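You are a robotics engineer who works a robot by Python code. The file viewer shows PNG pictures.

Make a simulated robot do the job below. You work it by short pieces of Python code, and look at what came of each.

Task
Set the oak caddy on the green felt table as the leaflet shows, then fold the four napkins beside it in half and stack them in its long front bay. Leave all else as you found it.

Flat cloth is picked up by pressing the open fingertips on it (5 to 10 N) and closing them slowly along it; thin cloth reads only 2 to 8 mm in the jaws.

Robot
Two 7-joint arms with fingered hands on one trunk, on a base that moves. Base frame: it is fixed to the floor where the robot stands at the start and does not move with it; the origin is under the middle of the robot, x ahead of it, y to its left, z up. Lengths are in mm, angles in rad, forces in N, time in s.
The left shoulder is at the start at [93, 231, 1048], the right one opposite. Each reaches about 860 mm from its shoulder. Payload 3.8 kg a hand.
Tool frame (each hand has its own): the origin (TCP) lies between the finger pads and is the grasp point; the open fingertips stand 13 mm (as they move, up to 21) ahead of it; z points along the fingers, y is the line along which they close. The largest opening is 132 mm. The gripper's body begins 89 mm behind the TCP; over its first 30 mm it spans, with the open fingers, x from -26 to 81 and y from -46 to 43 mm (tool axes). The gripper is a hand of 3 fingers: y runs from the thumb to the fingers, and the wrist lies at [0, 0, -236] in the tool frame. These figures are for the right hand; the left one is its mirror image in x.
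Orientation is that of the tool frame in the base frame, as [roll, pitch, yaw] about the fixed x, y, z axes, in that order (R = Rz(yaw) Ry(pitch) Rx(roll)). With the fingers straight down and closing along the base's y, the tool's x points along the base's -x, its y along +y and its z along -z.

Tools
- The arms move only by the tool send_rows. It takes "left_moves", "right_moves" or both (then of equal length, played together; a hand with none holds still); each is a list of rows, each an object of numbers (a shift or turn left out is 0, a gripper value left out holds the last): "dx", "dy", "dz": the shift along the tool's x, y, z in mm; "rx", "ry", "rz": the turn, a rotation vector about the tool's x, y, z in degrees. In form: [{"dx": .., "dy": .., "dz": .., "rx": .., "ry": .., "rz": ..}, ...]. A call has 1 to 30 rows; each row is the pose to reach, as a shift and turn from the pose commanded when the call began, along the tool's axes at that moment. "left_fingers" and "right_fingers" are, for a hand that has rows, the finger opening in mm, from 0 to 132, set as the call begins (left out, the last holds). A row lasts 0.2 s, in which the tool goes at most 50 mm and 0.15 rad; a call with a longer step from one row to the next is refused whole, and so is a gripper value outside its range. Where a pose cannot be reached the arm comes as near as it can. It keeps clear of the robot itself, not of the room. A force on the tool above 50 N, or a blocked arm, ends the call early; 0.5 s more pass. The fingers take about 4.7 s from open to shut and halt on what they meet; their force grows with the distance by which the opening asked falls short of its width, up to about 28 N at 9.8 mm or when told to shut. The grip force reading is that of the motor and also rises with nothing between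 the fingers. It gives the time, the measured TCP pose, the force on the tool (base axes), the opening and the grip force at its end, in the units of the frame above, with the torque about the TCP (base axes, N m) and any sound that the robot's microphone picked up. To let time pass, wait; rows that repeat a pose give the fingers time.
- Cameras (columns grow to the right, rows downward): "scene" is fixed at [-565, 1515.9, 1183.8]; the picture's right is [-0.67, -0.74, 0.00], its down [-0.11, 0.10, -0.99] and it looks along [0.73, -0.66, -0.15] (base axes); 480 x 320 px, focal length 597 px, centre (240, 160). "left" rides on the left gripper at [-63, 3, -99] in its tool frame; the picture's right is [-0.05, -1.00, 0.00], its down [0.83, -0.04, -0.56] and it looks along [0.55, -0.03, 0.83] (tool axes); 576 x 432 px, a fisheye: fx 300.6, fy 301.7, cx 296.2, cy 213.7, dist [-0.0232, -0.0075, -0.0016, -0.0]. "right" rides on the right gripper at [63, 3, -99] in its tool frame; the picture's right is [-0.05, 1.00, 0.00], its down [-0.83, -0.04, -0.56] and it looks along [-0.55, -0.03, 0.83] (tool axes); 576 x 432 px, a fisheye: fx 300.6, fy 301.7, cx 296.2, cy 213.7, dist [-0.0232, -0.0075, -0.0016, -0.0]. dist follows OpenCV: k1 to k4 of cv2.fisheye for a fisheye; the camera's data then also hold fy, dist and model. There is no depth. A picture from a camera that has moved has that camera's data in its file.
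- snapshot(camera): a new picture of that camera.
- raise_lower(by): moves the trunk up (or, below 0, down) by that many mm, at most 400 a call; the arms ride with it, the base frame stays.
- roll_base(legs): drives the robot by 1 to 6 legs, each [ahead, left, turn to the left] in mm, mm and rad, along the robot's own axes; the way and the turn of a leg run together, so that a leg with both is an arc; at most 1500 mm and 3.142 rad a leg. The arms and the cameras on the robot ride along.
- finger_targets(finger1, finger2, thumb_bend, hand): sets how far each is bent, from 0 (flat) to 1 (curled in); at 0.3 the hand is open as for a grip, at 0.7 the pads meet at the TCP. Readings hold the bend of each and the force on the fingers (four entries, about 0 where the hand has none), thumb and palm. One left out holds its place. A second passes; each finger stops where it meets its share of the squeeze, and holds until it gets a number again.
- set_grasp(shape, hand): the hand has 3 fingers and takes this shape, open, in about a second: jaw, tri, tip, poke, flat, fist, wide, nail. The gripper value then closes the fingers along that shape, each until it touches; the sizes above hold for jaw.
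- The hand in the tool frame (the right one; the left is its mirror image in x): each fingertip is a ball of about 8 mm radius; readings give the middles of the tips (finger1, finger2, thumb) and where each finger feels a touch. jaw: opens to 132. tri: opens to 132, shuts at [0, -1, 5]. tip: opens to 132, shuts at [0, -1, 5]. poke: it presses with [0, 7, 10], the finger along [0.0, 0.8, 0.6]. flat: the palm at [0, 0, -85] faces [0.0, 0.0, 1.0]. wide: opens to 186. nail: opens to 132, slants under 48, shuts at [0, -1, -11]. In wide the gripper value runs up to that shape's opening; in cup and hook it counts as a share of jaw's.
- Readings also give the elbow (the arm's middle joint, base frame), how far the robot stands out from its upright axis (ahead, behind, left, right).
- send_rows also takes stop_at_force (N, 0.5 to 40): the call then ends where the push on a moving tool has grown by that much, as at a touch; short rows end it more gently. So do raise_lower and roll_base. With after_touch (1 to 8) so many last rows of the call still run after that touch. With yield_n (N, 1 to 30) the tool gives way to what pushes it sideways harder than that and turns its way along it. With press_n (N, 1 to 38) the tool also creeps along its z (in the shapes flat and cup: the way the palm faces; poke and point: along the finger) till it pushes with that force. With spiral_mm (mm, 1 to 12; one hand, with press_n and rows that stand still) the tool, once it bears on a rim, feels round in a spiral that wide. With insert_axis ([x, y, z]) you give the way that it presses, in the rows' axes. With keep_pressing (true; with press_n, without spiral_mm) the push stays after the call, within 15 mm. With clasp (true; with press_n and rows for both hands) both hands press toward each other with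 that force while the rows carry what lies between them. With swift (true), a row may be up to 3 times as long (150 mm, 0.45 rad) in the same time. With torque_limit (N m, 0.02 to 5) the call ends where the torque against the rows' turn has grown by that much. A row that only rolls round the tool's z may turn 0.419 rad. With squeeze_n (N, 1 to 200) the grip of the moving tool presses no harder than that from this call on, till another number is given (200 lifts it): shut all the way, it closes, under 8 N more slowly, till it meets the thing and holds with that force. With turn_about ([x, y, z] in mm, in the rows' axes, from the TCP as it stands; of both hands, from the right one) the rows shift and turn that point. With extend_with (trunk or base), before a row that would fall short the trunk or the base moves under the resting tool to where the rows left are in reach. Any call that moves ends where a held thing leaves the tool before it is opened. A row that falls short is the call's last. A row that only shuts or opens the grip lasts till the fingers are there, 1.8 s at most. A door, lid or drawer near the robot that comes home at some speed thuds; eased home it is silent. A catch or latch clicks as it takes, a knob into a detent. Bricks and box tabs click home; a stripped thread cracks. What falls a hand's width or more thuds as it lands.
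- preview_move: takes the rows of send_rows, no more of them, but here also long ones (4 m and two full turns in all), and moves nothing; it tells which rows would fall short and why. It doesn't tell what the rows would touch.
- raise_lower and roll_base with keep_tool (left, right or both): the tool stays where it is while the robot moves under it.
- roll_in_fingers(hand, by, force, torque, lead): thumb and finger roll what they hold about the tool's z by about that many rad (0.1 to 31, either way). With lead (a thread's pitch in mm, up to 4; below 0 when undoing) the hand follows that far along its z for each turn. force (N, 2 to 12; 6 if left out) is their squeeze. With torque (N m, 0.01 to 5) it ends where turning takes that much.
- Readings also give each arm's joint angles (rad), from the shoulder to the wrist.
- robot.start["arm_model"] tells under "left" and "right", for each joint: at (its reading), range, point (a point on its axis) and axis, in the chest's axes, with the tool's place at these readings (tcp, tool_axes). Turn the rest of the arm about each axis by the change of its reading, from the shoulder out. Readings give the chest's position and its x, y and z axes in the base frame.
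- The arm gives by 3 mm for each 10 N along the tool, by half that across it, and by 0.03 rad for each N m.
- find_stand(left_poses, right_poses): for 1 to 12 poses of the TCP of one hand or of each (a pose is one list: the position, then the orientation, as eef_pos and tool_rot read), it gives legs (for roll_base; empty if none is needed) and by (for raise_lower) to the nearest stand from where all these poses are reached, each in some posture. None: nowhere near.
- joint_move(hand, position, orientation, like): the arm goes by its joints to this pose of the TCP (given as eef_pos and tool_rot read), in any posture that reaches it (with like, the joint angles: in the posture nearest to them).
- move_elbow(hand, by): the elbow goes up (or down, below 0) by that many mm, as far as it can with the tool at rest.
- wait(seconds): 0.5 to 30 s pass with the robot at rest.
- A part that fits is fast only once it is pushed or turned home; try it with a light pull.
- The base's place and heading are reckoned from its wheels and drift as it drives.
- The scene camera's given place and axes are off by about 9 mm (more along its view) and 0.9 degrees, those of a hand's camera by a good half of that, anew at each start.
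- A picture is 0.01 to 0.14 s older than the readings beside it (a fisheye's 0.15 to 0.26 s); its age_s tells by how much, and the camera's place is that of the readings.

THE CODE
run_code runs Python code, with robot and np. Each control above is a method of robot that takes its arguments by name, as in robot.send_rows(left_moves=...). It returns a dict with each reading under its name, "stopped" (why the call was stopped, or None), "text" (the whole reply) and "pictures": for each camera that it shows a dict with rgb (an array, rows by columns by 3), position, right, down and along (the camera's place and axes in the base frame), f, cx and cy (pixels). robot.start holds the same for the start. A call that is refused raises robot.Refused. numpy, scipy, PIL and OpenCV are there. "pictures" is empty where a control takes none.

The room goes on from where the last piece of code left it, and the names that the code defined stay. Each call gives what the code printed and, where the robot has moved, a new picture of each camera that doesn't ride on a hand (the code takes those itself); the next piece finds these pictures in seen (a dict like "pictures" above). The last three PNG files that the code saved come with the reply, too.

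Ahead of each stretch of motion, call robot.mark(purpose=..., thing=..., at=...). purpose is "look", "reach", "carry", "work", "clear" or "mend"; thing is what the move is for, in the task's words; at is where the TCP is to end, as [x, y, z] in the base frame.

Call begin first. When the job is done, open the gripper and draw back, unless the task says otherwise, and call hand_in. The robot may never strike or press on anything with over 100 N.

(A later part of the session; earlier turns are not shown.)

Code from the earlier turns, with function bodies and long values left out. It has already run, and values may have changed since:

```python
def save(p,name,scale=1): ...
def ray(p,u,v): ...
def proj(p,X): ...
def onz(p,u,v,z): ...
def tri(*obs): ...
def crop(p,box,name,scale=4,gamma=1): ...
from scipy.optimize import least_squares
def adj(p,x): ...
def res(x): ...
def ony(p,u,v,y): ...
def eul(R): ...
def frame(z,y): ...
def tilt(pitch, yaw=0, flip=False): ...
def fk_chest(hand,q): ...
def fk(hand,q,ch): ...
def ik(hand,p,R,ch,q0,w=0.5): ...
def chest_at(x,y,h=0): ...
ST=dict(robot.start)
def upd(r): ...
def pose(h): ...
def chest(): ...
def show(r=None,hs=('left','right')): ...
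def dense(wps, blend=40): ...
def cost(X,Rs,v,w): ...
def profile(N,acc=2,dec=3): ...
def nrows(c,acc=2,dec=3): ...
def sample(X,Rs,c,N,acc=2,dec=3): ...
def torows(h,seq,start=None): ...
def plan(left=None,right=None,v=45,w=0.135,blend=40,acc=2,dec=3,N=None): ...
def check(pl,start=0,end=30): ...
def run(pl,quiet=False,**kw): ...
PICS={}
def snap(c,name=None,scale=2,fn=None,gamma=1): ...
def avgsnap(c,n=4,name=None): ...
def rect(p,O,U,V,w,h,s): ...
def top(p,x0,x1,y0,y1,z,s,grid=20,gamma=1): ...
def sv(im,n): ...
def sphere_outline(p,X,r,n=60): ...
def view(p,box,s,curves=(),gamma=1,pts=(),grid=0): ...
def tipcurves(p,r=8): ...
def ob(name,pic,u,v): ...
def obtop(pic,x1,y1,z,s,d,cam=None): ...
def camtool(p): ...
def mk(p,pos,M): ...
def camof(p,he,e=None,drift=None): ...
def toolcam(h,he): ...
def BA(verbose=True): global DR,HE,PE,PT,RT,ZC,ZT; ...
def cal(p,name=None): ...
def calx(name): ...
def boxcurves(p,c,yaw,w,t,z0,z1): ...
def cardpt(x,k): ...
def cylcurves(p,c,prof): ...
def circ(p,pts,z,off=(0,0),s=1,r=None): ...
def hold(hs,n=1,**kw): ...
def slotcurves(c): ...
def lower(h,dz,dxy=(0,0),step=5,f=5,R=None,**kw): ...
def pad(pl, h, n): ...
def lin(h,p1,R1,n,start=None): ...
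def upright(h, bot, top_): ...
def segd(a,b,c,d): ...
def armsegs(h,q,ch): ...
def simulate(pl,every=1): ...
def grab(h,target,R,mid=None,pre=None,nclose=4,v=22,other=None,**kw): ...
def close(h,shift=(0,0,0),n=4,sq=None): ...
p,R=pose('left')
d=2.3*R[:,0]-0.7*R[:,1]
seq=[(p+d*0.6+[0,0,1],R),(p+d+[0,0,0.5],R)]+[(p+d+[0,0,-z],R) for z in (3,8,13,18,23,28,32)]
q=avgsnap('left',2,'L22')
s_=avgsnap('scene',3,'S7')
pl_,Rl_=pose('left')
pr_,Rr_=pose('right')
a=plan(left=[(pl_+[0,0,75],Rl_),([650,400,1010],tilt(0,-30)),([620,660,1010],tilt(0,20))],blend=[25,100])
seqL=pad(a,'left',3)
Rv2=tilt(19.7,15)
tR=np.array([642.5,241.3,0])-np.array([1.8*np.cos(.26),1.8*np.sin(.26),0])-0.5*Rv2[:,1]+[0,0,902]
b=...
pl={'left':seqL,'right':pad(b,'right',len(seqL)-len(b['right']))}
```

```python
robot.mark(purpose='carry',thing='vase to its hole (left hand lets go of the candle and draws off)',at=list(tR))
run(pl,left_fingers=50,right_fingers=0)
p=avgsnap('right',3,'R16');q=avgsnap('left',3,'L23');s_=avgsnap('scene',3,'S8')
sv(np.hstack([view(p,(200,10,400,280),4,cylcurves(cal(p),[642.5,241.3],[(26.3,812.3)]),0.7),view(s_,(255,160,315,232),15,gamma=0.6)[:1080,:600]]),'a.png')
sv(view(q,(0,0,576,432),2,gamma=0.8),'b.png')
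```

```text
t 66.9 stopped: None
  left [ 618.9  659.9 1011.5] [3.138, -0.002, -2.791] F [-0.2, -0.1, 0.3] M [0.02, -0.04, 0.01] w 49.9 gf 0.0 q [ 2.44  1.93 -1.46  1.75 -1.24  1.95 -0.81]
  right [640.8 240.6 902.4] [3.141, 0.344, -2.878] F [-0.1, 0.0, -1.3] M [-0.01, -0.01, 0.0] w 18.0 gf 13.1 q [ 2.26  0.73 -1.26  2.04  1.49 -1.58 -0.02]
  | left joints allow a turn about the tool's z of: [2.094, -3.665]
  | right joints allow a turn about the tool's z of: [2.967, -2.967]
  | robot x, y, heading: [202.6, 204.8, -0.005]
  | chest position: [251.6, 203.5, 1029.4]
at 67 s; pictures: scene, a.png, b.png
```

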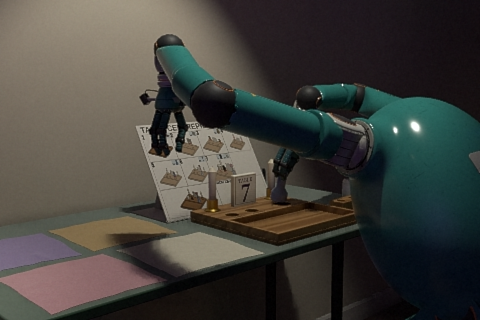

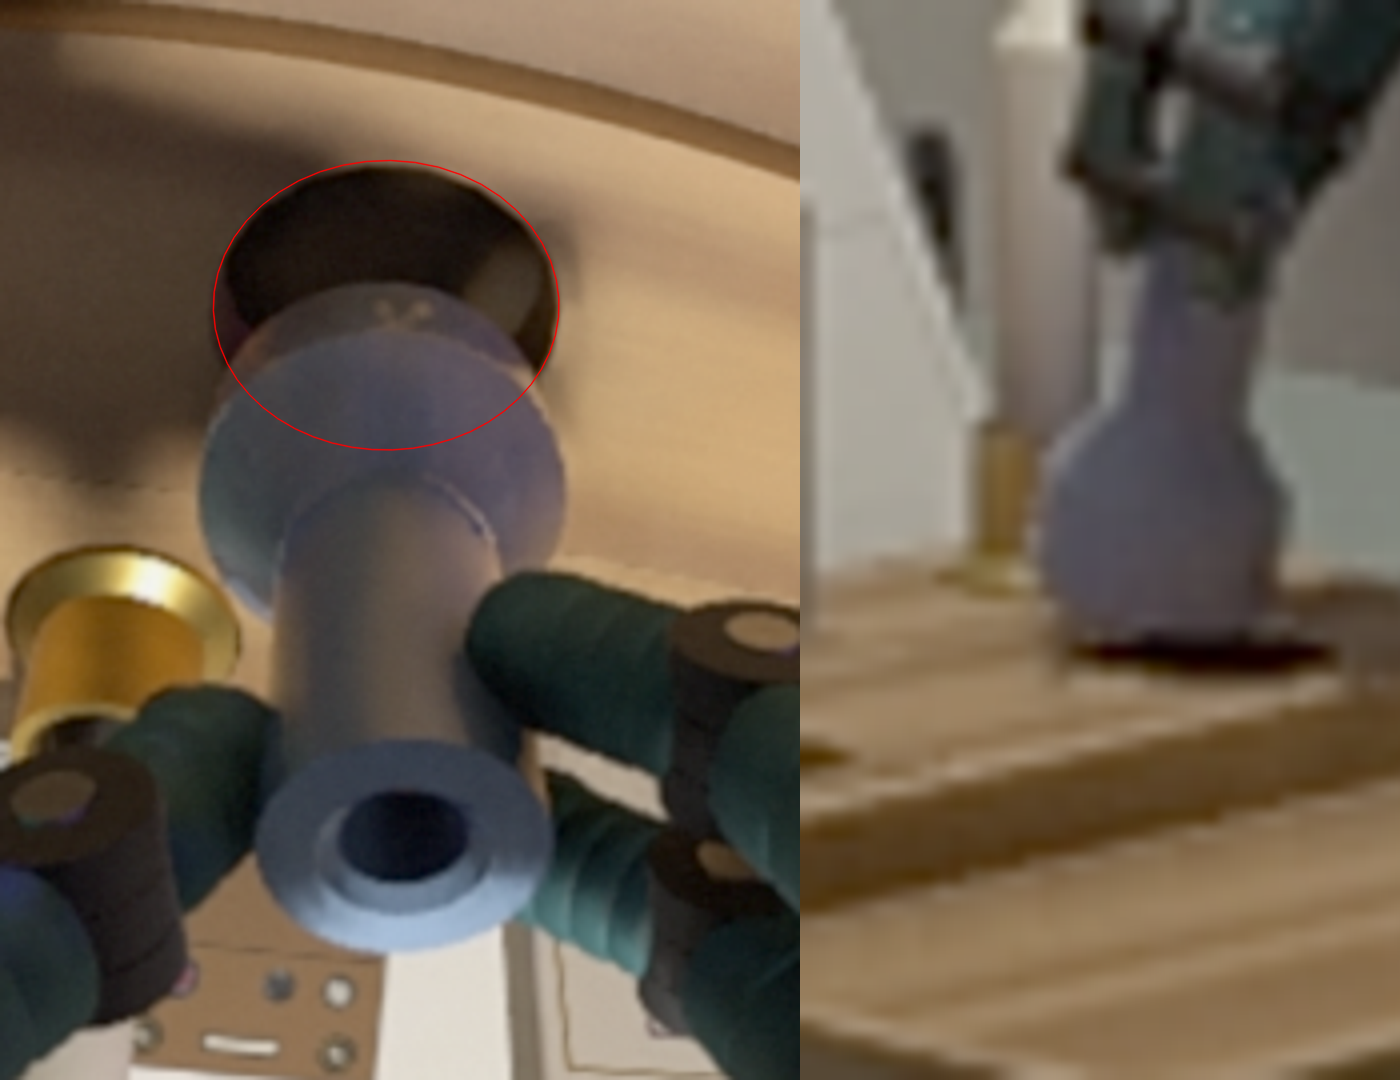

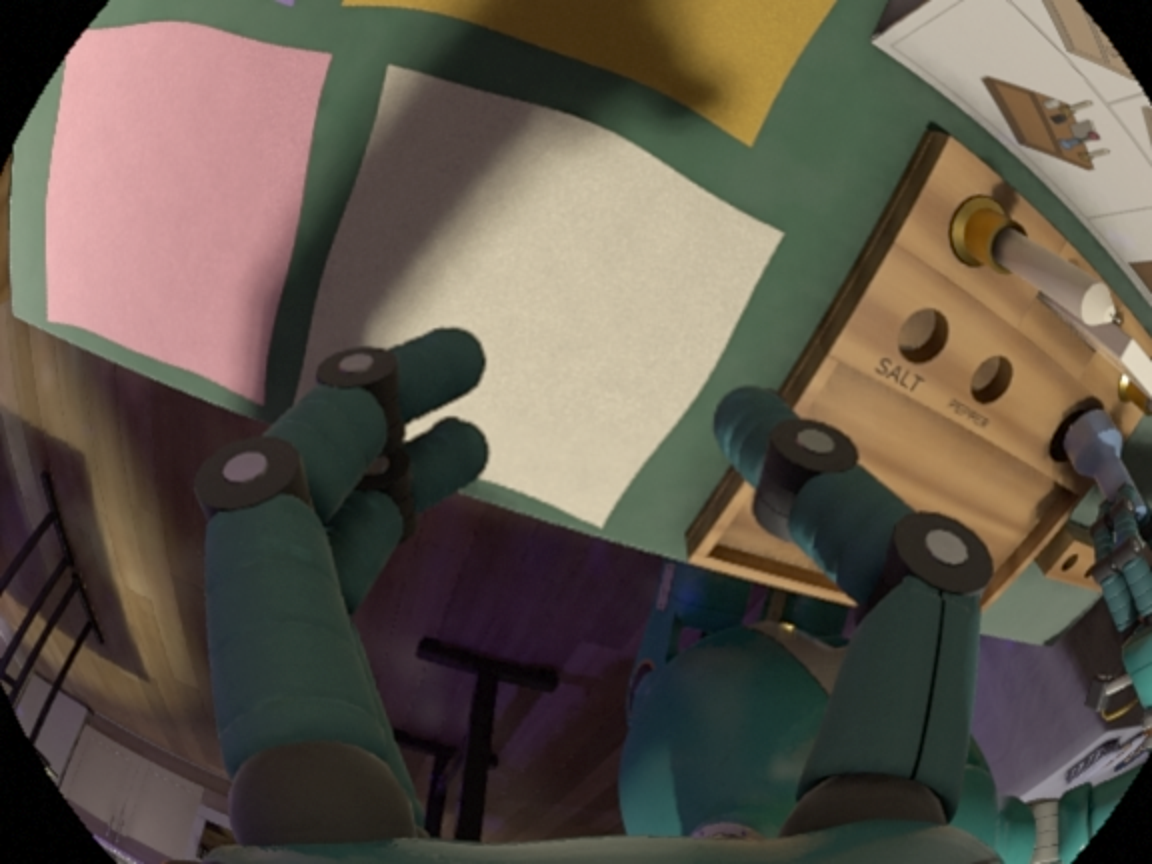

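```python
def fitrev(views,x0,prior=None):
    # views: list of (cam,off,scale,[(r,h,pts)]); x = foot xyz, lean x, lean y
    def f(x):
        a=np.array([x[3],x[4],1.]);a/=np.linalg.norm(a);r=[]
        for c,off,s,cs in views:
            for rad,h,pts in cs:
                C0=x[:3]+h*a
                for u,v in pts:
                    o,d=ray(c,off[0]+u/s,off[1]+v/s);X=o+d*((C0-o)@a)/(d@a);r.append(np.linalg.norm(X-C0)-rad)
        if prior: r+=list(prior(x,a))
        return r
    so=least_squares(f,x0,x_scale=[1,1,1,.02,.02]);a=np.array([so.x[3],so.x[4],1.]);a/=np.linalg.norm(a)
    print('foot',so.x[:3],'lean deg',np.degrees(so.x[3:]),'maxres',np.abs(so.fun).max().round(2));return so.x[:3],a
c=cal('R16');o=(200,10)
p,R=pose('right');g=p+4.5*R[:,2]
V=[(c,o,4,[(13.8,90,[(400,740),(257,845),(553,845),(405,954),(305,770),(500,768),(305,925),(505,922)]),
 (25.5,22.5,[(385,331),(198,490),(567,490),(255,373),(515,375),(225,570),(250,603)]),
 (25.3,0,[(385,281),(300,300),(470,303),(250,337),(520,345)])])]
foot,ax=fitrev(V,[650,241,828,0,0],lambda x,a:[((g-x[:3])@a-70.5)/1.0])
print('grip rel',g-(foot+70.5*ax))
foot2,ax2=fitrev(V,[650,241,828,0,0])
for z in (809,812.3,815):print('hole',z,circ(c,[(385,165),(213,305),(558,305),(265,205),(505,205),(222,350),(548,355)],z,o,4))
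```

```text
foot [655.87 243.82 826.53] lean deg [-12.4   -1.67] maxres 2.44
grip rel [ 1.3  -0.81  2.76]
foot [657.69 243.86 822.77] lean deg [-10.7   -1.01] maxres 0.54
hole 809 [644.91 241.83  26.72   0.17]
hole 812.3 [643.03 241.4   26.18   0.17]
hole 815 [641.49 241.05  25.75   0.17]
at 67 s; pictures: none, as the robot has not moved
```

```python
foot=np.array([657.2,243.9,824.]);ax=np.array([np.tan(np.radians(-11.2)),np.tan(np.radians(-1.2)),1.])
pu,Ru=upright('right',foot,foot+ax)
t=pu+[643.0-foot[0],241.4-foot[1],-2]
robot.mark(purpose='carry',thing='vase into its hole',at=list(t-[0,0,30]))
run(plan(right=[(t,Ru)],v=10,w=0.08))
p=avgsnap('right',3,'R17');s_=avgsnap('scene',3,'S9')
sv(np.hstack([view(p,(200,10,400,280),4,cylcurves(cal(p),[643,241.4],[(26.2,812.3)]),0.7),view(s_,(255,160,315,232),15,gamma=0.6)[:1080,:600]]),'a.png')
print(ST['right_fingertips'])
```

```text
t 68.3 stopped: None
  right [641.9 240.  901.5] [3.114, 0.148, -2.885] F [-0.4, 0.0, -1.1] M [0.01, -0.06, 0.01] w 17.6 gf 12.8 q [ 2.23  0.72 -1.22  1.88  1.66 -1.6  -0.16]
  | right joints allow a turn about the tool's z of: [3.142, -2.793]
  | robot x, y, heading: [202.6, 204.9, -0.005]
  | chest position: [251.6, 203.6, 1029.4]
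[[12.0, 15.6, 4.6], [-11.8, 16.3, 5.3], [-0.6, -16.5, 3.5]]
at 68 s; pictures: scene, a.png
```

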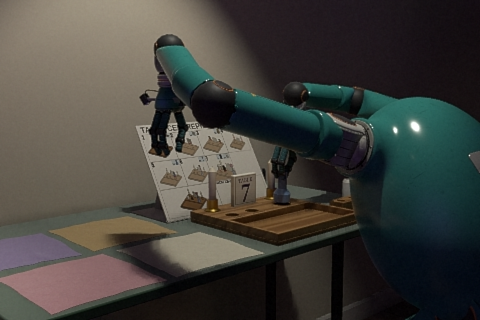

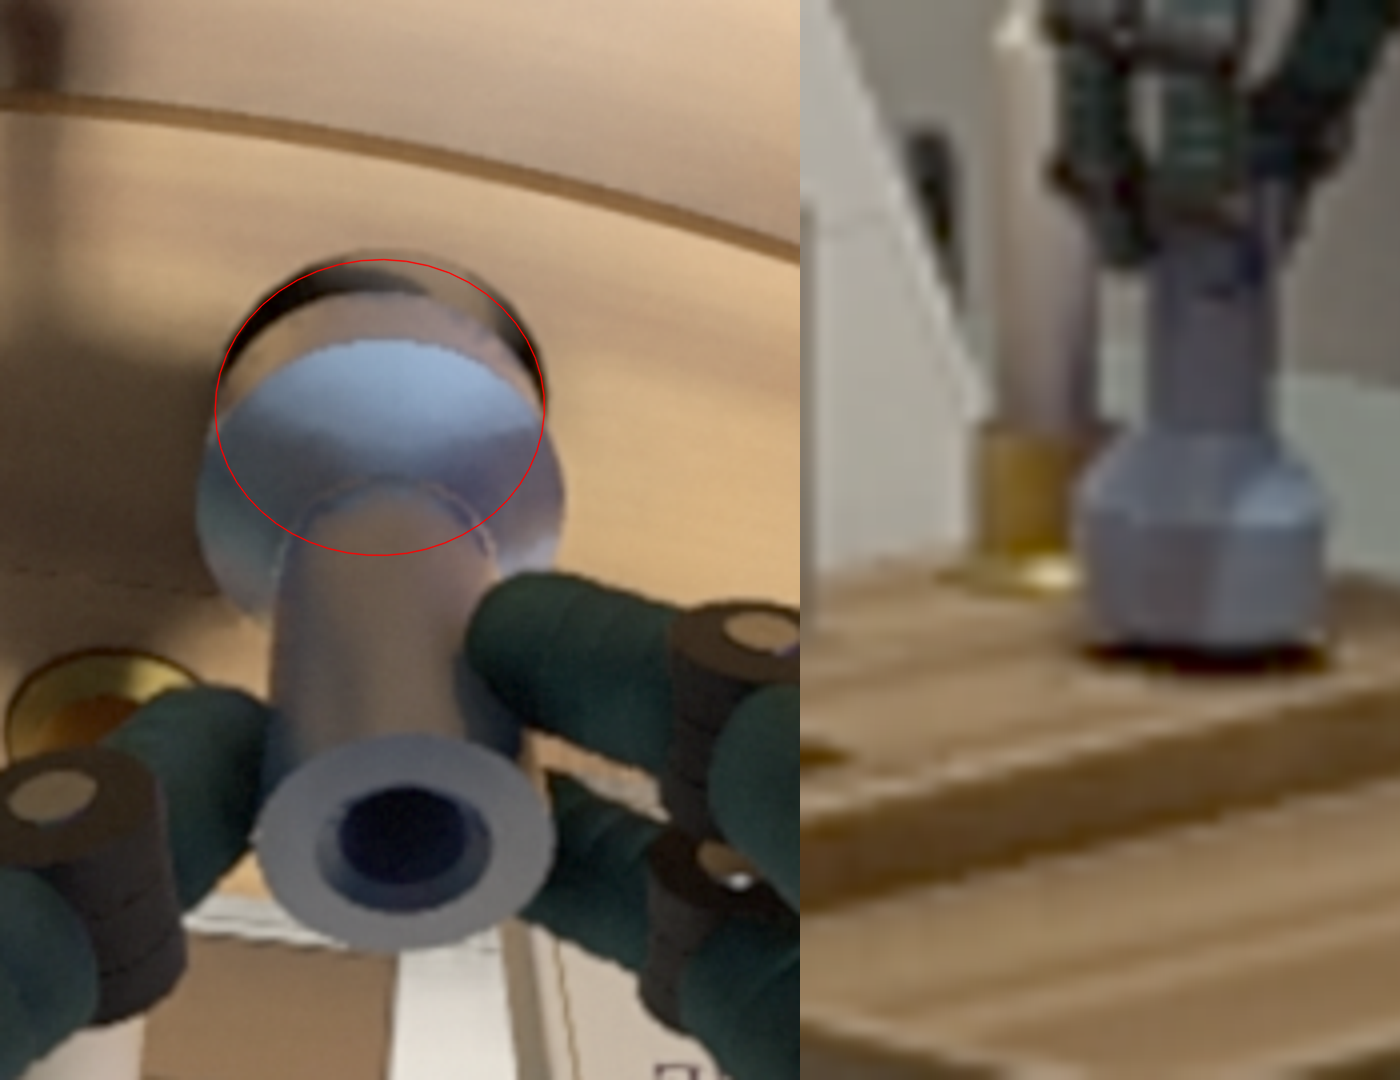

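```python
c=cal('R17');o=(200,10)
V=[(c,o,4,[(13.8,90,[(402,735),(258,843),(556,843),(405,951),(305,765),(503,764),(305,922),(508,918)]),
 (25.5,22.5,[(385,339),(195,500),(565,500),(255,381),(515,383),(222,583),(250,615)]),
 (25.3,0,[(385,291),(300,310),(470,313),(245,353),(520,353)])])]
foot,ax=fitrev(V,[643,241,820,0,0])
foot,ax=fitrev(V,[643,241,820,0,0],lambda x,a:[(x[2]-820.5)/0.5])
for z in (809,812.3,815):print('hole',z,circ(c,[(383,249),(218,375),(548,385),(270,285),(497,288),(235,328),(532,330)],z,o,4),circ(c,[(383,249),(218,375),(548,385),(270,285),(497,288),(235,328),(532,330)],z,o,4,26.2))
```

```text
foot [644.64 241.47 820.02] lean deg [-0.84  0.36] maxres 0.66
foot [644.53 241.48 820.44] lean deg [-1.    0.29] maxres 0.61
hole 809 [642.7  241.82  26.94   0.29] [641.67 241.62  15.     0.56]
hole 812.3 [641.32 241.45  26.45   0.28] [640.98 241.38  15.     0.36]
hole 815 [640.2  241.15  26.05   0.28] [640.42 241.19  15.     0.29]
at 68 s; pictures: none, as the robot has not moved
```

```python
p,R=pose('right');d=np.array([-3.3,-0.4,0])
seq=[(p+d*0.7,R),(p+d+[0,0,-2],R)]+[(p+d+[0,0,-z],R) for z in (6,11,16,21,26,31)]
r=run({'right':seq},stop_at_force=4)
p=avgsnap('right',2,'R18');s_=avgsnap('scene',3,'S10')
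sv(np.hstack([view(p,(200,10,400,280),4,gamma=0.7),view(s_,(255,160,315,232),15,gamma=0.6)[:1080,:600]]),'a.png')
```

```text
t 70.7 stopped: stopped in row 8 (right hand): the force on the tool changed by as much as was asked; the commanded pose now lies on the row's line, as far along as the tool got
  right [639.6 239.5 874.6] [3.115, 0.15, -2.885] F [-0.1, 0.1, 0.0] M [-0.02, -0.05, 0.01] w 17.6 gf 13.4 q [ 2.18  0.71 -1.25  1.91  1.6  -1.57 -0.14]
  | right joints allow a turn about the tool's z of: [3.142, -2.793]
  | robot x, y, heading: [202.5, 204.9, -0.005]
  | chest position: [251.5, 203.5, 1029.4]
  | stopped in row 8 (right hand): the force on the tool changed by as much as was asked; the commanded pose now lies on the row's line, as far along as the tool got
at 71 s; pictures: scene, a.png
```

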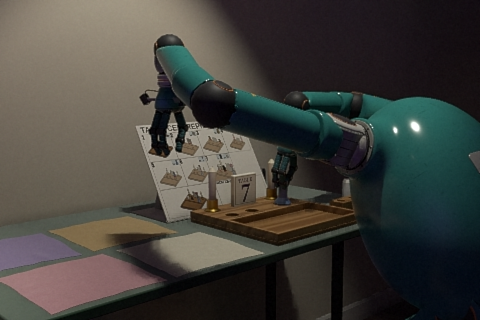

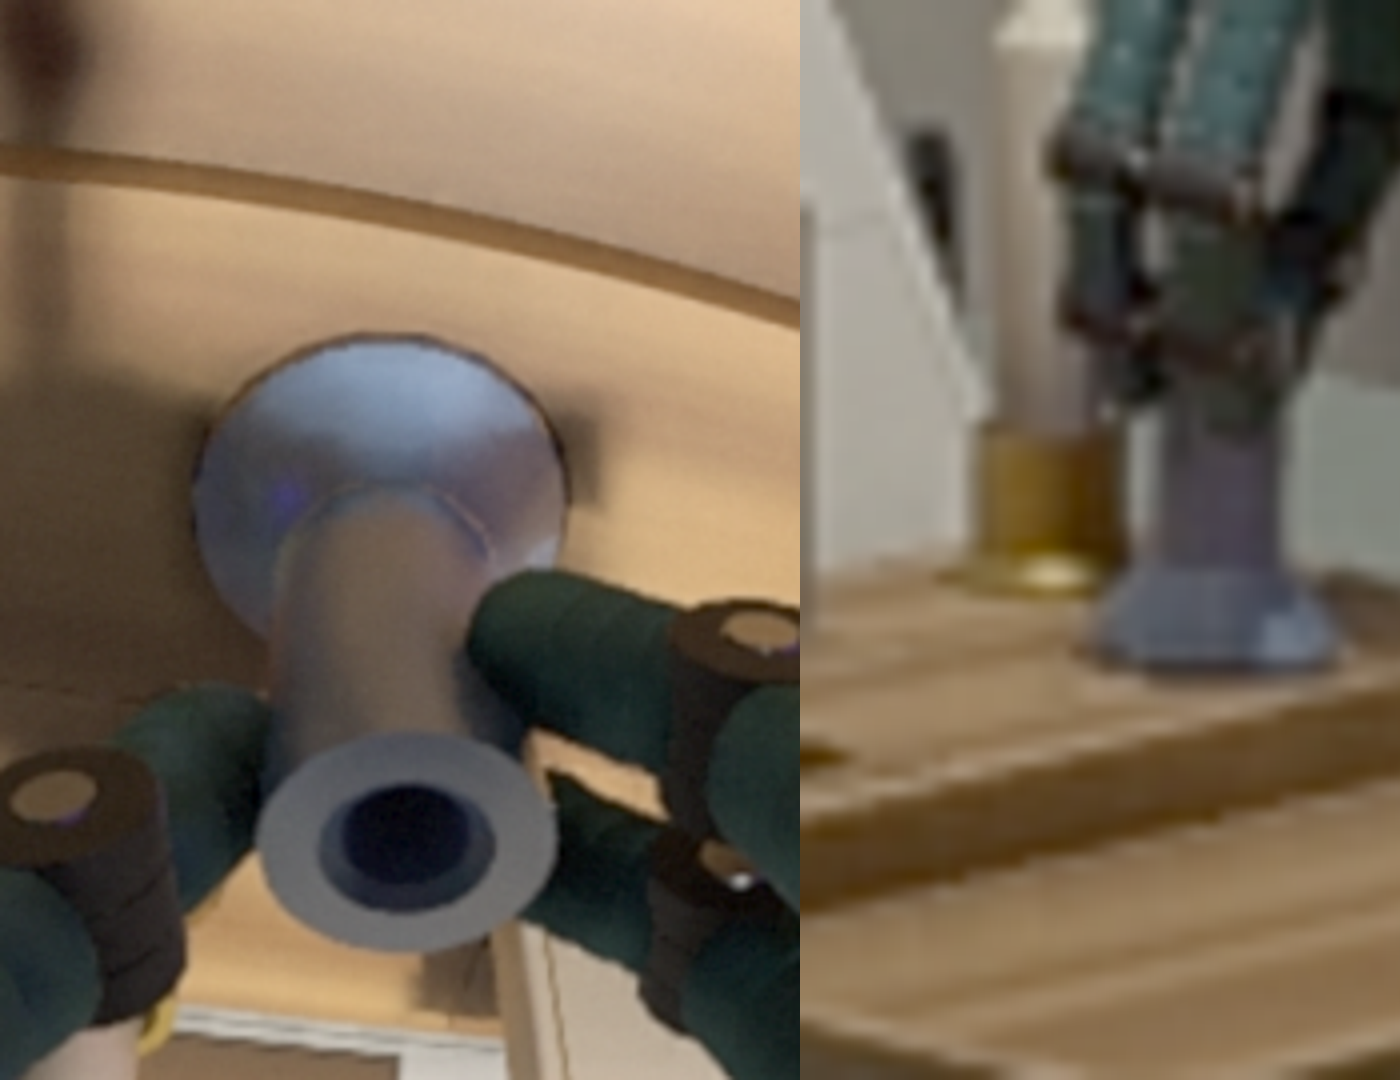

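```python
pr_,Rr_=pose('right')
for tl,hd in [(0,0),(-6,0),(-12,0),(0,30),(-6,30)]:
    Rg=tilt(tl,hd);ro=np.array([544,-26,913.5])
    a=plan(right=[(pr_+[-8,-3,60],Rr_),([590,90,985],tilt(0,(15+hd)/2)),(ro+[0,0,70],Rg),(ro,Rg)],blend=[25,60,25])
    print(tl,hd);check(a)
    q,e=ik('right',ro,Rg,chest(),np.array(ST['right_joint angles']));print(q,e,fk('right',q,chest())[2][3])
sv(np.hstack([view(PICS['S0'],(345,150,385,210),12,gamma=0.6),view(PICS['L11'],(360,0,500,70),5.2,gamma=0.6)[:360].repeat(2,0)]),'a.png')
```

```text
0 0
rows 12 preview: every row is in reach
right fingertips at the last pose, as now bent (base frame): [[531.0, -10.0, 907.0], [555.0, -10.0, 907.0], [543.0, -43.0, 908.0]]
[ 2.14  1.64 -1.16  2.44  2.01 -1.6  -0.26] 0.0017094185717098907 [ 441.26 -306.04 1127.44]
-6 0
rows 12 preview: every row is in reach
right fingertips at the last pose, as now bent (base frame): [[531.0, -10.0, 908.0], [554.0, -10.0, 906.0], [543.0, -43.0, 908.0]]
[ 2.12  1.6  -1.17  2.36  2.07 -1.65 -0.3 ] 0.0015595524713573202 [ 453.31 -300.82 1123.28]
-12 0
rows 12 preview: every row is in reach
right fingertips at the last pose, as now bent (base frame): [[530.0, -10.0, 909.0], [554.0, -10.0, 904.0], [542.0, -43.0, 908.0]]
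[ 2.09  1.56 -1.18  2.28  2.13 -1.7  -0.33] 0.0014228012770587403 [ 465.35 -295.16 1118.23]
0 30
rows 12 preview: every row is in reach
right fingertips at the last pose, as now bent (base frame): [[525.0, -18.0, 907.0], [545.0, -6.0, 907.0], [551.0, -41.0, 908.0]]
[ 2.1   1.64 -1.12  2.44  2.01 -1.61 -0.78] 0.0022698527935231245 [ 442.71 -306.3  1124.23]
-6 30
rows 12 preview: every row is in reach
right fingertips at the last pose, as now bent (base frame): [[524.0, -19.0, 908.0], [545.0, -7.0, 906.0], [551.0, -41.0, 908.0]]
[ 2.08  1.56 -1.11  2.36  2.05 -1.71 -0.76] 0.0019514710203631113 [ 466.49 -294.35 1118.51]
at 71 s; pictures: scene, a.png
```

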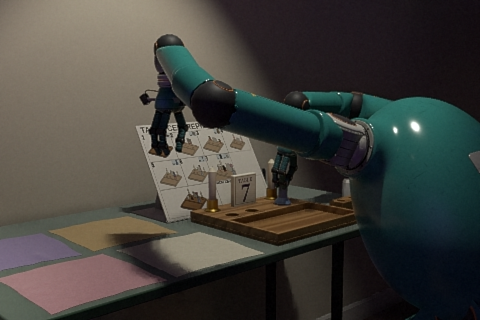

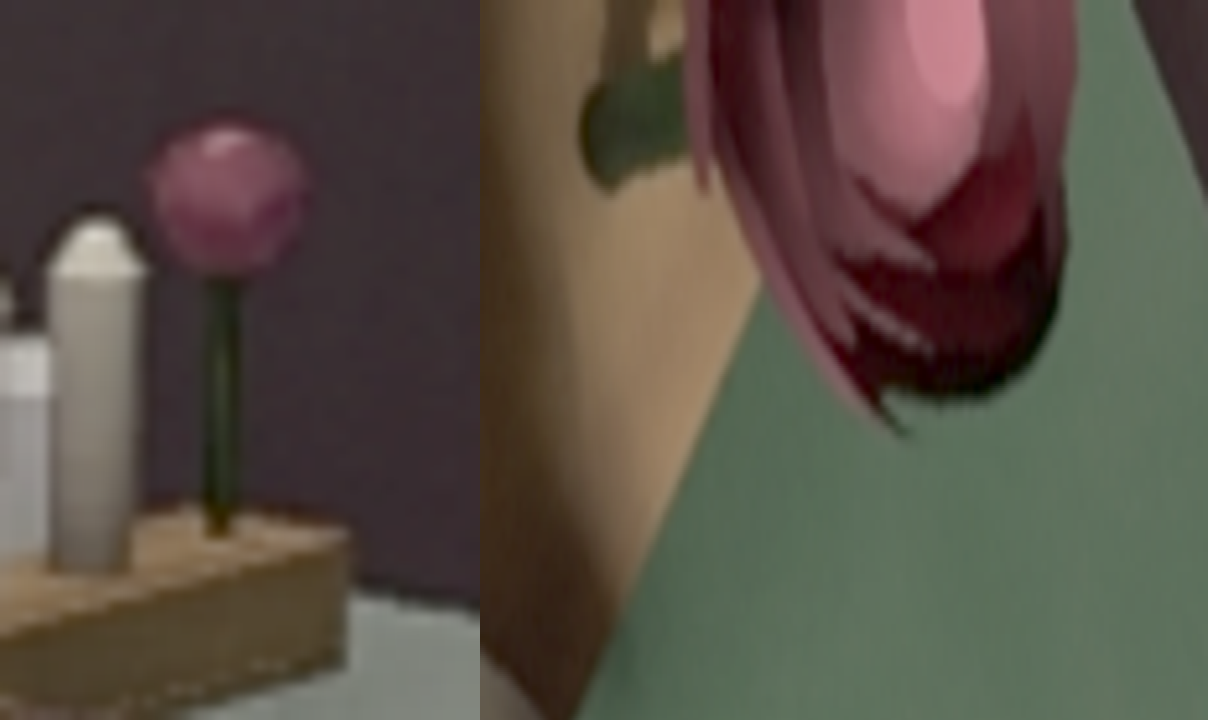

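```python
Rg=tilt(0,15);ro=np.array([544,-26,913.5])
a=plan(right=[(pr_+[-8,-3,60],Rr_),([590,90,985],Rg),(ro+[0,0,70],Rg),(ro+[0,0,50],Rg)],blend=[25,60,20])
pl={'right':pad(a,'right',3)}
robot.mark(purpose='reach',thing='rose',at=list(ro+[0,0,50]))
run(pl,right_fingers=62)
p=avgsnap('right',3,'R19')
sv(view(p,(150,20,450,320),3.5,[sphere_outline(cal(p),np.array([544,-26,909.]),20)],0.6),'a.png')
```

```text
t 74.9 stopped: None
  right [542.6 -26.9 962.4] [3.14, 0.0, -2.878] F [-0.4, -0.1, 0.3] M [0.02, -0.07, 0.0] w 61.6 gf 0.0 q [ 2.07  1.6  -0.9   2.35  2.13 -1.77 -0.5 ]
  | right joints allow a turn about the tool's z of: [3.491, -2.618]
  | robot x, y, heading: [202.6, 204.9, -0.005]
  | chest position: [251.6, 203.5, 1029.5]
at 75 s; pictures: scene, a.png
```

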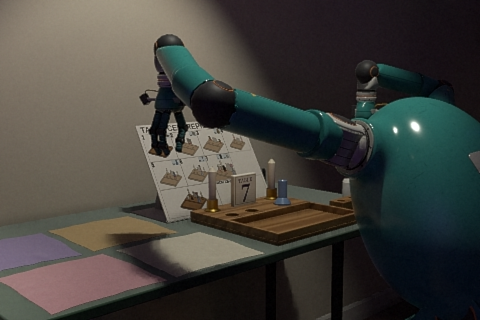

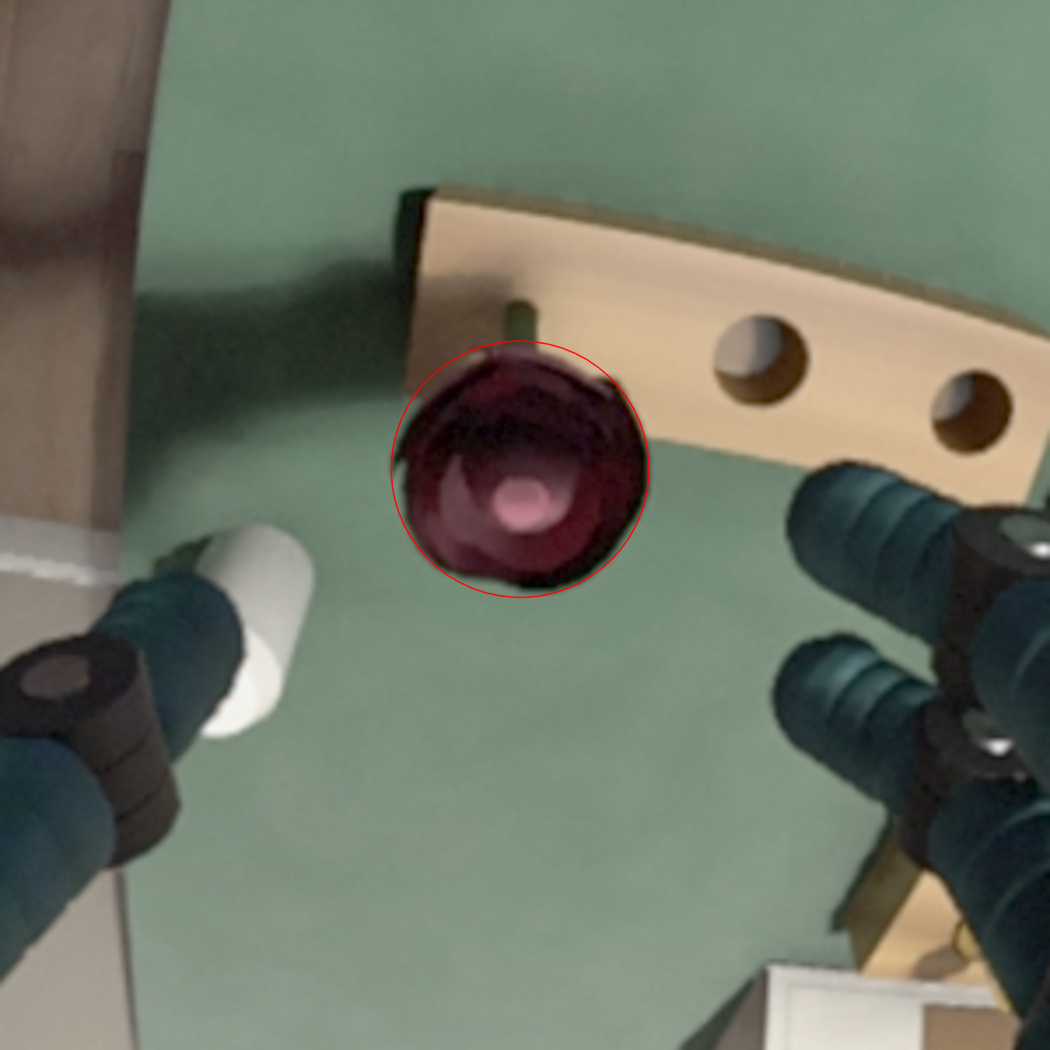

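```python
t=np.array([544,-25.5,912.])-0.6*Rg[:,1]
robot.mark(purpose='reach',thing='rose',at=list(t))
run(plan(right=[(t+[0,0,30],Rg),(t,Rg)],v=22,blend=12),right_fingers=50)
p=avgsnap('right',2,'R20')
close('right',n=5,sq=9)
q=avgsnap('right',2,'R21')
sv(np.hstack([view(x,(170,60,430,300),2.7,[sphere_outline(cal(x),np.array([544,-25.5,908.]),19)],0.6) for x in (p,q)]),'a.png')
```

```text
t 76.2 stopped: None
  right [544.1 -25.7 911.4] [3.141, -0.002, -2.88] F [-0.2, 0.1, 0.1] M [-0.02, -0.03, 0.01] w 49.7 gf 0.0 q [ 1.95  1.61 -0.95  2.43  2.   -1.66 -0.49]
  | right joints allow a turn about the tool's z of: [3.491, -2.618]
  | robot x, y, heading: [202.6, 204.9, -0.005]
  | chest position: [251.5, 203.5, 1029.5]
t 78.4 stopped: None
  right [544.1 -25.9 911.7] [3.141, 0.0, -2.88] F [-0.2, 0.0, 0.1] M [0.01, -0.03, 0.0] w 27.5 gf 6.3 q [ 1.95  1.61 -0.95  2.43  2.   -1.66 -0.49]
  | right joints allow a turn about the tool's z of: [3.491, -2.618]
  | robot x, y, heading: [202.6, 204.9, -0.005]
  | chest position: [251.5, 203.5, 1029.5]
  tips [[12.1, 22.0, 4.2], [-11.7, 23.5, 4.7], [-1.1, -21.9, 4.0]] [3.0, 3.1, 0.1, 0.0, 6.3, 0.1]
at 78 s; pictures: scene, a.png
```

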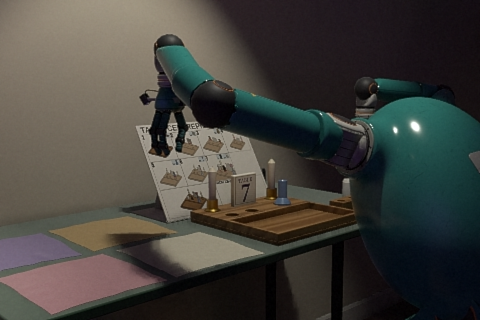

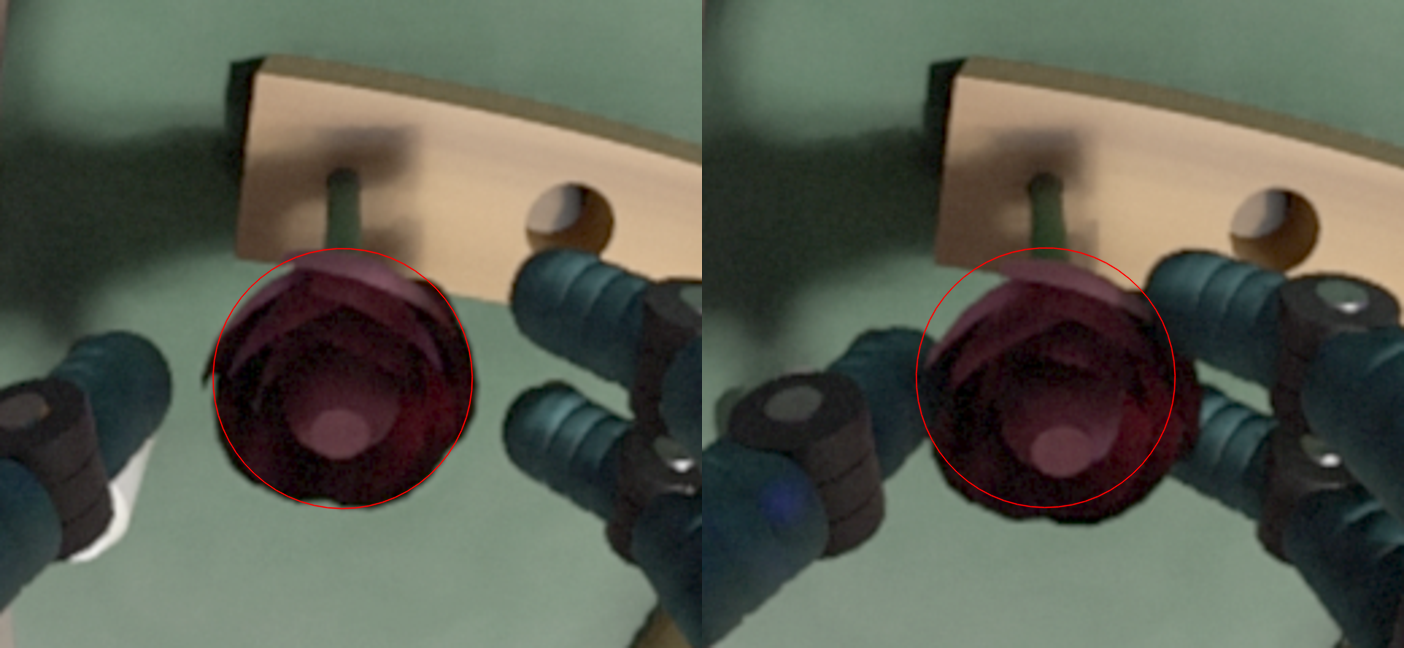

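```python
pr_,Rr_=pose('right')
Ri=tilt(0,25)
pl=plan(right=[(pr_+[0,0,75],Rr_),([612,160,1040],Ri),([641.5,239.5,1040],Ri),([641.5,239.5,1025],Ri)],blend=[35,50,12],acc=3);check(pl)
robot.mark(purpose='carry',thing='rose to the vase',at=[641.5,239.5,1025])
run(pl)
p=avgsnap('right',3,'R22');s_=avgsnap('scene',4,'S11')
sv(np.hstack([view(p,(240,60,360,260),5.4,cylcurves(cal(p),[641.5,241.4],[(13.8,882)]),0.6),view(s_,(260,120,310,210),12,gamma=0.6)]),'a.png')
```

```text
rows 12 preview: every row is in reach
right fingertips at the last pose, as now bent (base frame): [[623.0, 254.0, 1020.0], [644.0, 265.0, 1020.0], [652.0, 219.0, 1021.0]]
t 81.3 stopped: None
  right [ 642.8  239.6 1025.4] [3.135, 0.002, -2.714] F [-0.5, 0.2, 0.0] M [-0.02, -0.08, 0.01] w 27.1 gf 9.3 q [ 2.52  0.69 -1.26  1.53  2.02 -1.77 -0.54]
  | right joints allow a turn about the tool's z of: [3.84, -2.443]
  | robot x, y, heading: [202.6, 204.8, -0.005]
  | chest position: [251.8, 203.2, 1028.7]
at 81 s; pictures: scene, a.png
```

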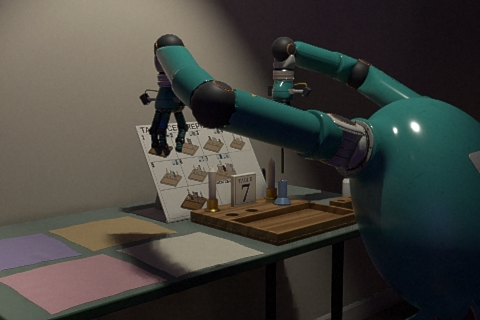

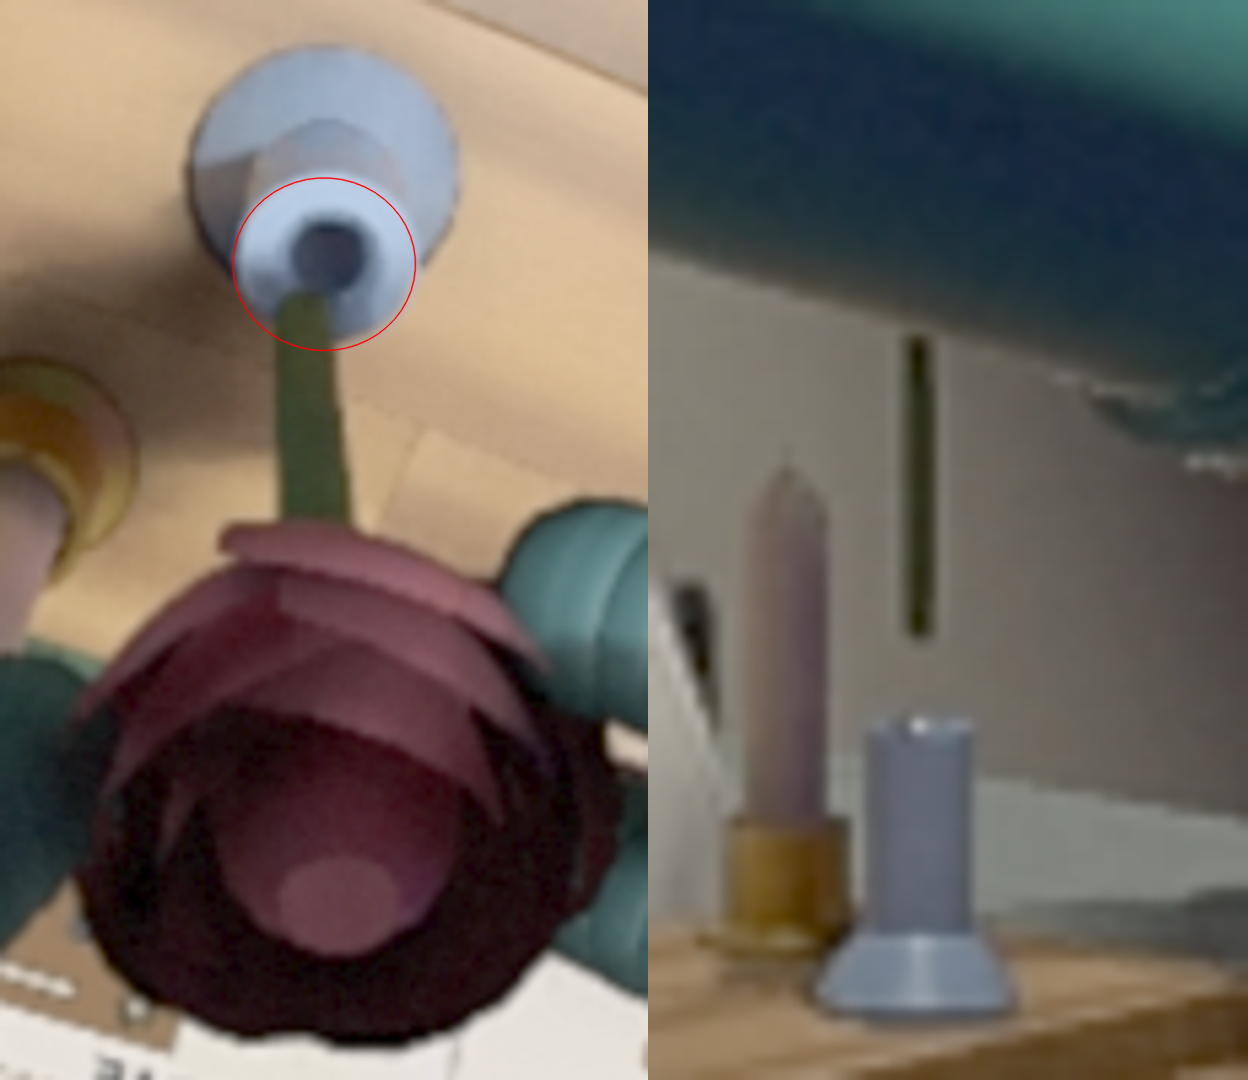

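```python
c=cal('R22');o=(240,60)
m=onz(c,240+328/5.4,60+257/5.4,881);print('mouth',m,circ(c,[(327,175),(236,258),(417,258),(360,335),(262,200),(390,198)],882,o,5.4))
b=circ(c,[(302,291),(277,318),(329,318),(284,299),(321,299)],904,o,5.4);print('stem',b)
b=circ(c,[(302,291),(277,318),(329,318),(284,299),(321,299)],904,o,5.4,3.6);print('stem',b)
p,R=pose('right');head=p+R@[0,1.0,3.5]
d=m[:2]-b[:2];print(d,'scene lateral',d@[-.67,-.74],'head',head)
```

```text
mouth [640.33 241.64 881.  ] [640.48 241.46  13.48   0.23]
stem [644.32 239.27   3.62   0.07]
stem [644.3  239.26  15.     0.06]
[-3.97  2.38] scene lateral 0.8991585004360454 head [ 642.38  240.53 1021.91]
at 81 s; pictures: none, as the robot has not moved
```

```python
pu,Ru=upright('right',[b[0],b[1],904],head)
t=pu+[d[0],d[1],-19]
robot.mark(purpose='carry',thing='rose into the vase',at=list(t-[0,0,65]))
run(plan(right=[(t+[0,0,6],Ru),(t,Ru)],v=12,blend=4))
p=avgsnap('right',3,'R23');s_=avgsnap('scene',4,'S12')
sv(np.hstack([view(p,(265,70,335,160),9,gamma=0.6),view(s_,(268,160,298,205),18,gamma=0.6)]),'a.png')
```

```text
t 82.3 stopped: None
  right [ 640.9  240.3 1006.5] [3.126, -0.01, -2.709] F [-0.1, 0.0, 0.3] M [0.0, -0.02, 0.0] w 27.1 gf 9.5 q [ 2.48  0.69 -1.26  1.56  2.01 -1.74 -0.53]
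  | right joints allow a turn about the tool's z of: [3.84, -2.443]
  | robot x, y, heading: [202.6, 204.8, -0.005]
  | chest position: [251.8, 203.2, 1028.7]
at 82 s; pictures: scene, a.png
```

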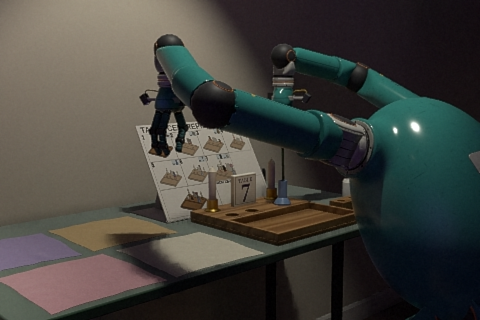

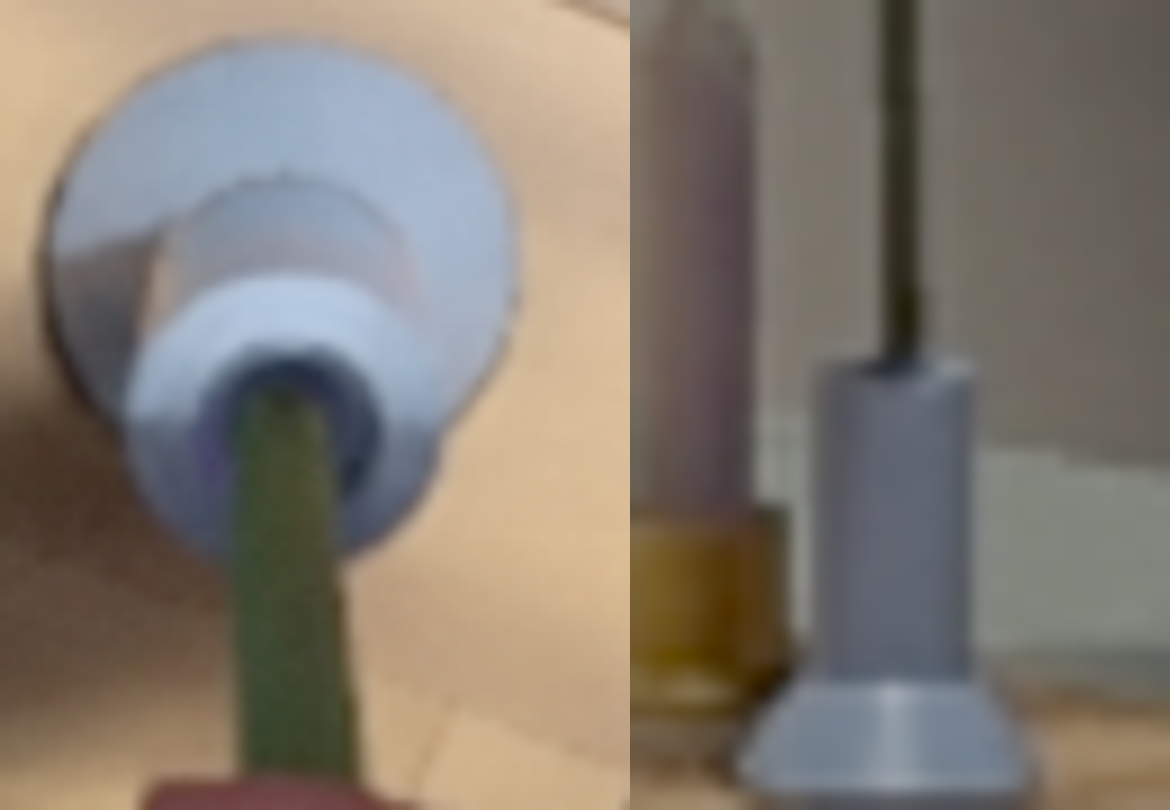

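```python
r=lower('right',92,(0.4,0.3),f=3)
p=avgsnap('right',2,'R24');s_=avgsnap('scene',3,'S13')
sv(np.hstack([view(p,(200,60,400,300),3.5,gamma=0.6),view(s_,(255,130,315,214),10,gamma=0.6)]),'a.png')
```

```text
t 85.3 stopped: stopped in row 13 (right hand): the force on the tool changed by as much as was asked; the commanded pose now lies on the row's line, as far along as the tool got
  right [641.1 240.5 954.3] [3.126, -0.01, -2.709] F [-0.4, 0.2, -0.1] M [-0.05, -0.06, 0.01] w 26.6 gf 8.9 q [ 2.4   0.7  -1.31  1.66  1.95 -1.65 -0.49]
  | right joints allow a turn about the tool's z of: [3.84, -2.443]
  | robot x, y, heading: [202.6, 204.9, -0.005]
  | chest position: [251.6, 203.3, 1029.1]
  | stopped in row 13 (right hand): the force on the tool changed by as much as was asked; the commanded pose now lies on the row's line, as far along as the tool got
at 85 s; pictures: scene, a.png
```

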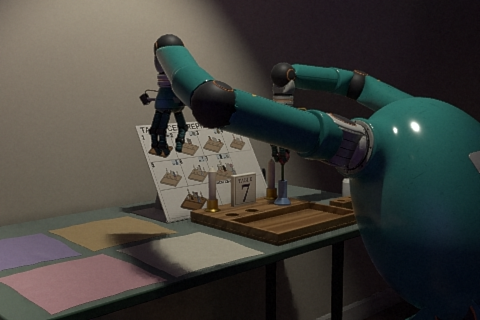

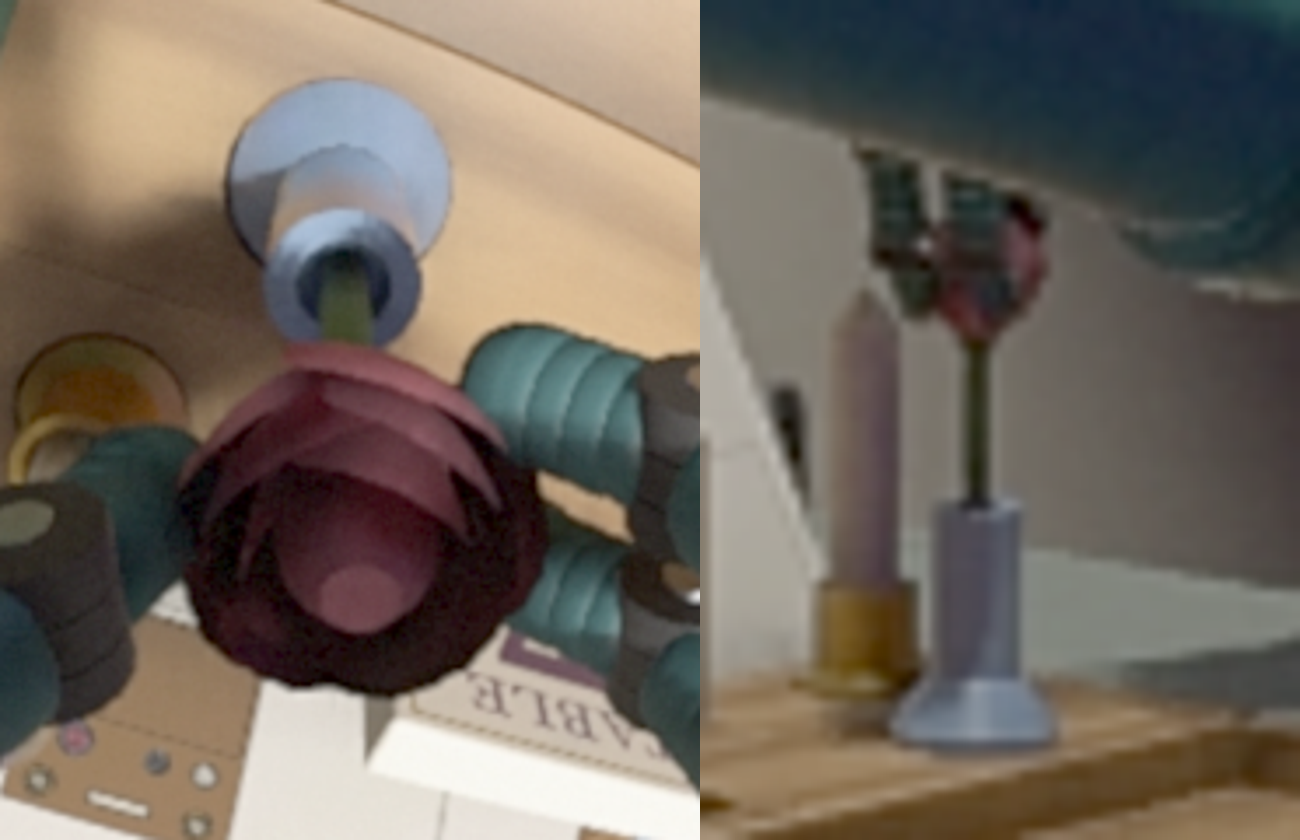

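```python
pr_,Rr_=pose('right')
Rp=tilt(38,0);pp=np.array([1022,-50,822.])
a=plan(right=[(pr_+[0,0,55],Rr_),([800,50,1000],tilt(20,10)),(pp+[-45,0,70],Rp)],blend=[25,110])
pl={'right':pad(a,'right',3)};check(pl);simulate(pl,3)
robot.mark(purpose='reach',thing='pepper shaker',at=list(pp+[-45,0,70]))
run(pl,right_fingers=62)
p=avgsnap('right',3,'R25')
sv(view(p,(200,60,400,260),5,cylcurves(cal(p),pp,[(18,779.5),(18,835),(12,846)]),0.6),'a.png')
```

```text
rows 18 preview: every row is in reach
right fingertips at the last pose, as now bent (base frame): [[971.0, -28.0, 880.0], [990.0, -28.0, 894.0], [980.0, -71.0, 888.0]]
0 gap 367  r [641. 240. 954.] e0 elb[ 600.  -55. 1155.] q[ 2.4  0.7 -1.3  1.7  1.9 -1.6 -0.5]
3 gap 368  r [641. 240. 968.] e0 elb[ 597.  -54. 1161.] q[ 2.4  0.7 -1.3  1.6  2.  -1.7 -0.5]
6 gap 438  r [ 692.  180. 1006.] e0 elb[ 582. -107. 1174.] q[ 2.4  0.9 -1.3  1.6  1.9 -1.7 -0.6]
9 gap 465  r [773.  87. 997.] e0 elb[ 561. -178. 1156.] q[ 2.4  1.1 -1.3  1.7  1.7 -1.6 -0.7]
12 gap 465  r [866.  14. 960.] e0 elb[ 554. -209. 1126.] q[ 2.2  1.2 -1.4  1.6  1.5 -1.4 -0.8]
15 gap 466  r [953. -37. 907.] e0 elb[ 566. -204. 1090.] q[ 2.1  1.1 -1.4  1.4  1.3 -1.1 -0.8]
17 gap 466  r [977. -50. 892.] e0 elb[ 572. -199. 1078.] q[ 2.1  1.1 -1.4  1.3  1.3 -1.  -0.8]
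t 90.4 stopped: None
  right [977.1 -50.2 890.6] [-3.142, 0.658, 3.141] F [-0.1, 0.3, 0.4] M [-0.05, 0.02, -0.04] w 61.8 gf 0.1 q [ 2.05  1.1  -1.39  1.26  1.29 -1.04 -0.84]
  | right joints allow a turn about the tool's z of: [5.236, -2.094]
  | robot x, y, heading: [202.6, 204.9, -0.005]
  | chest position: [251.8, 203.5, 1028.1]
at 90 s; pictures: scene, a.png
```

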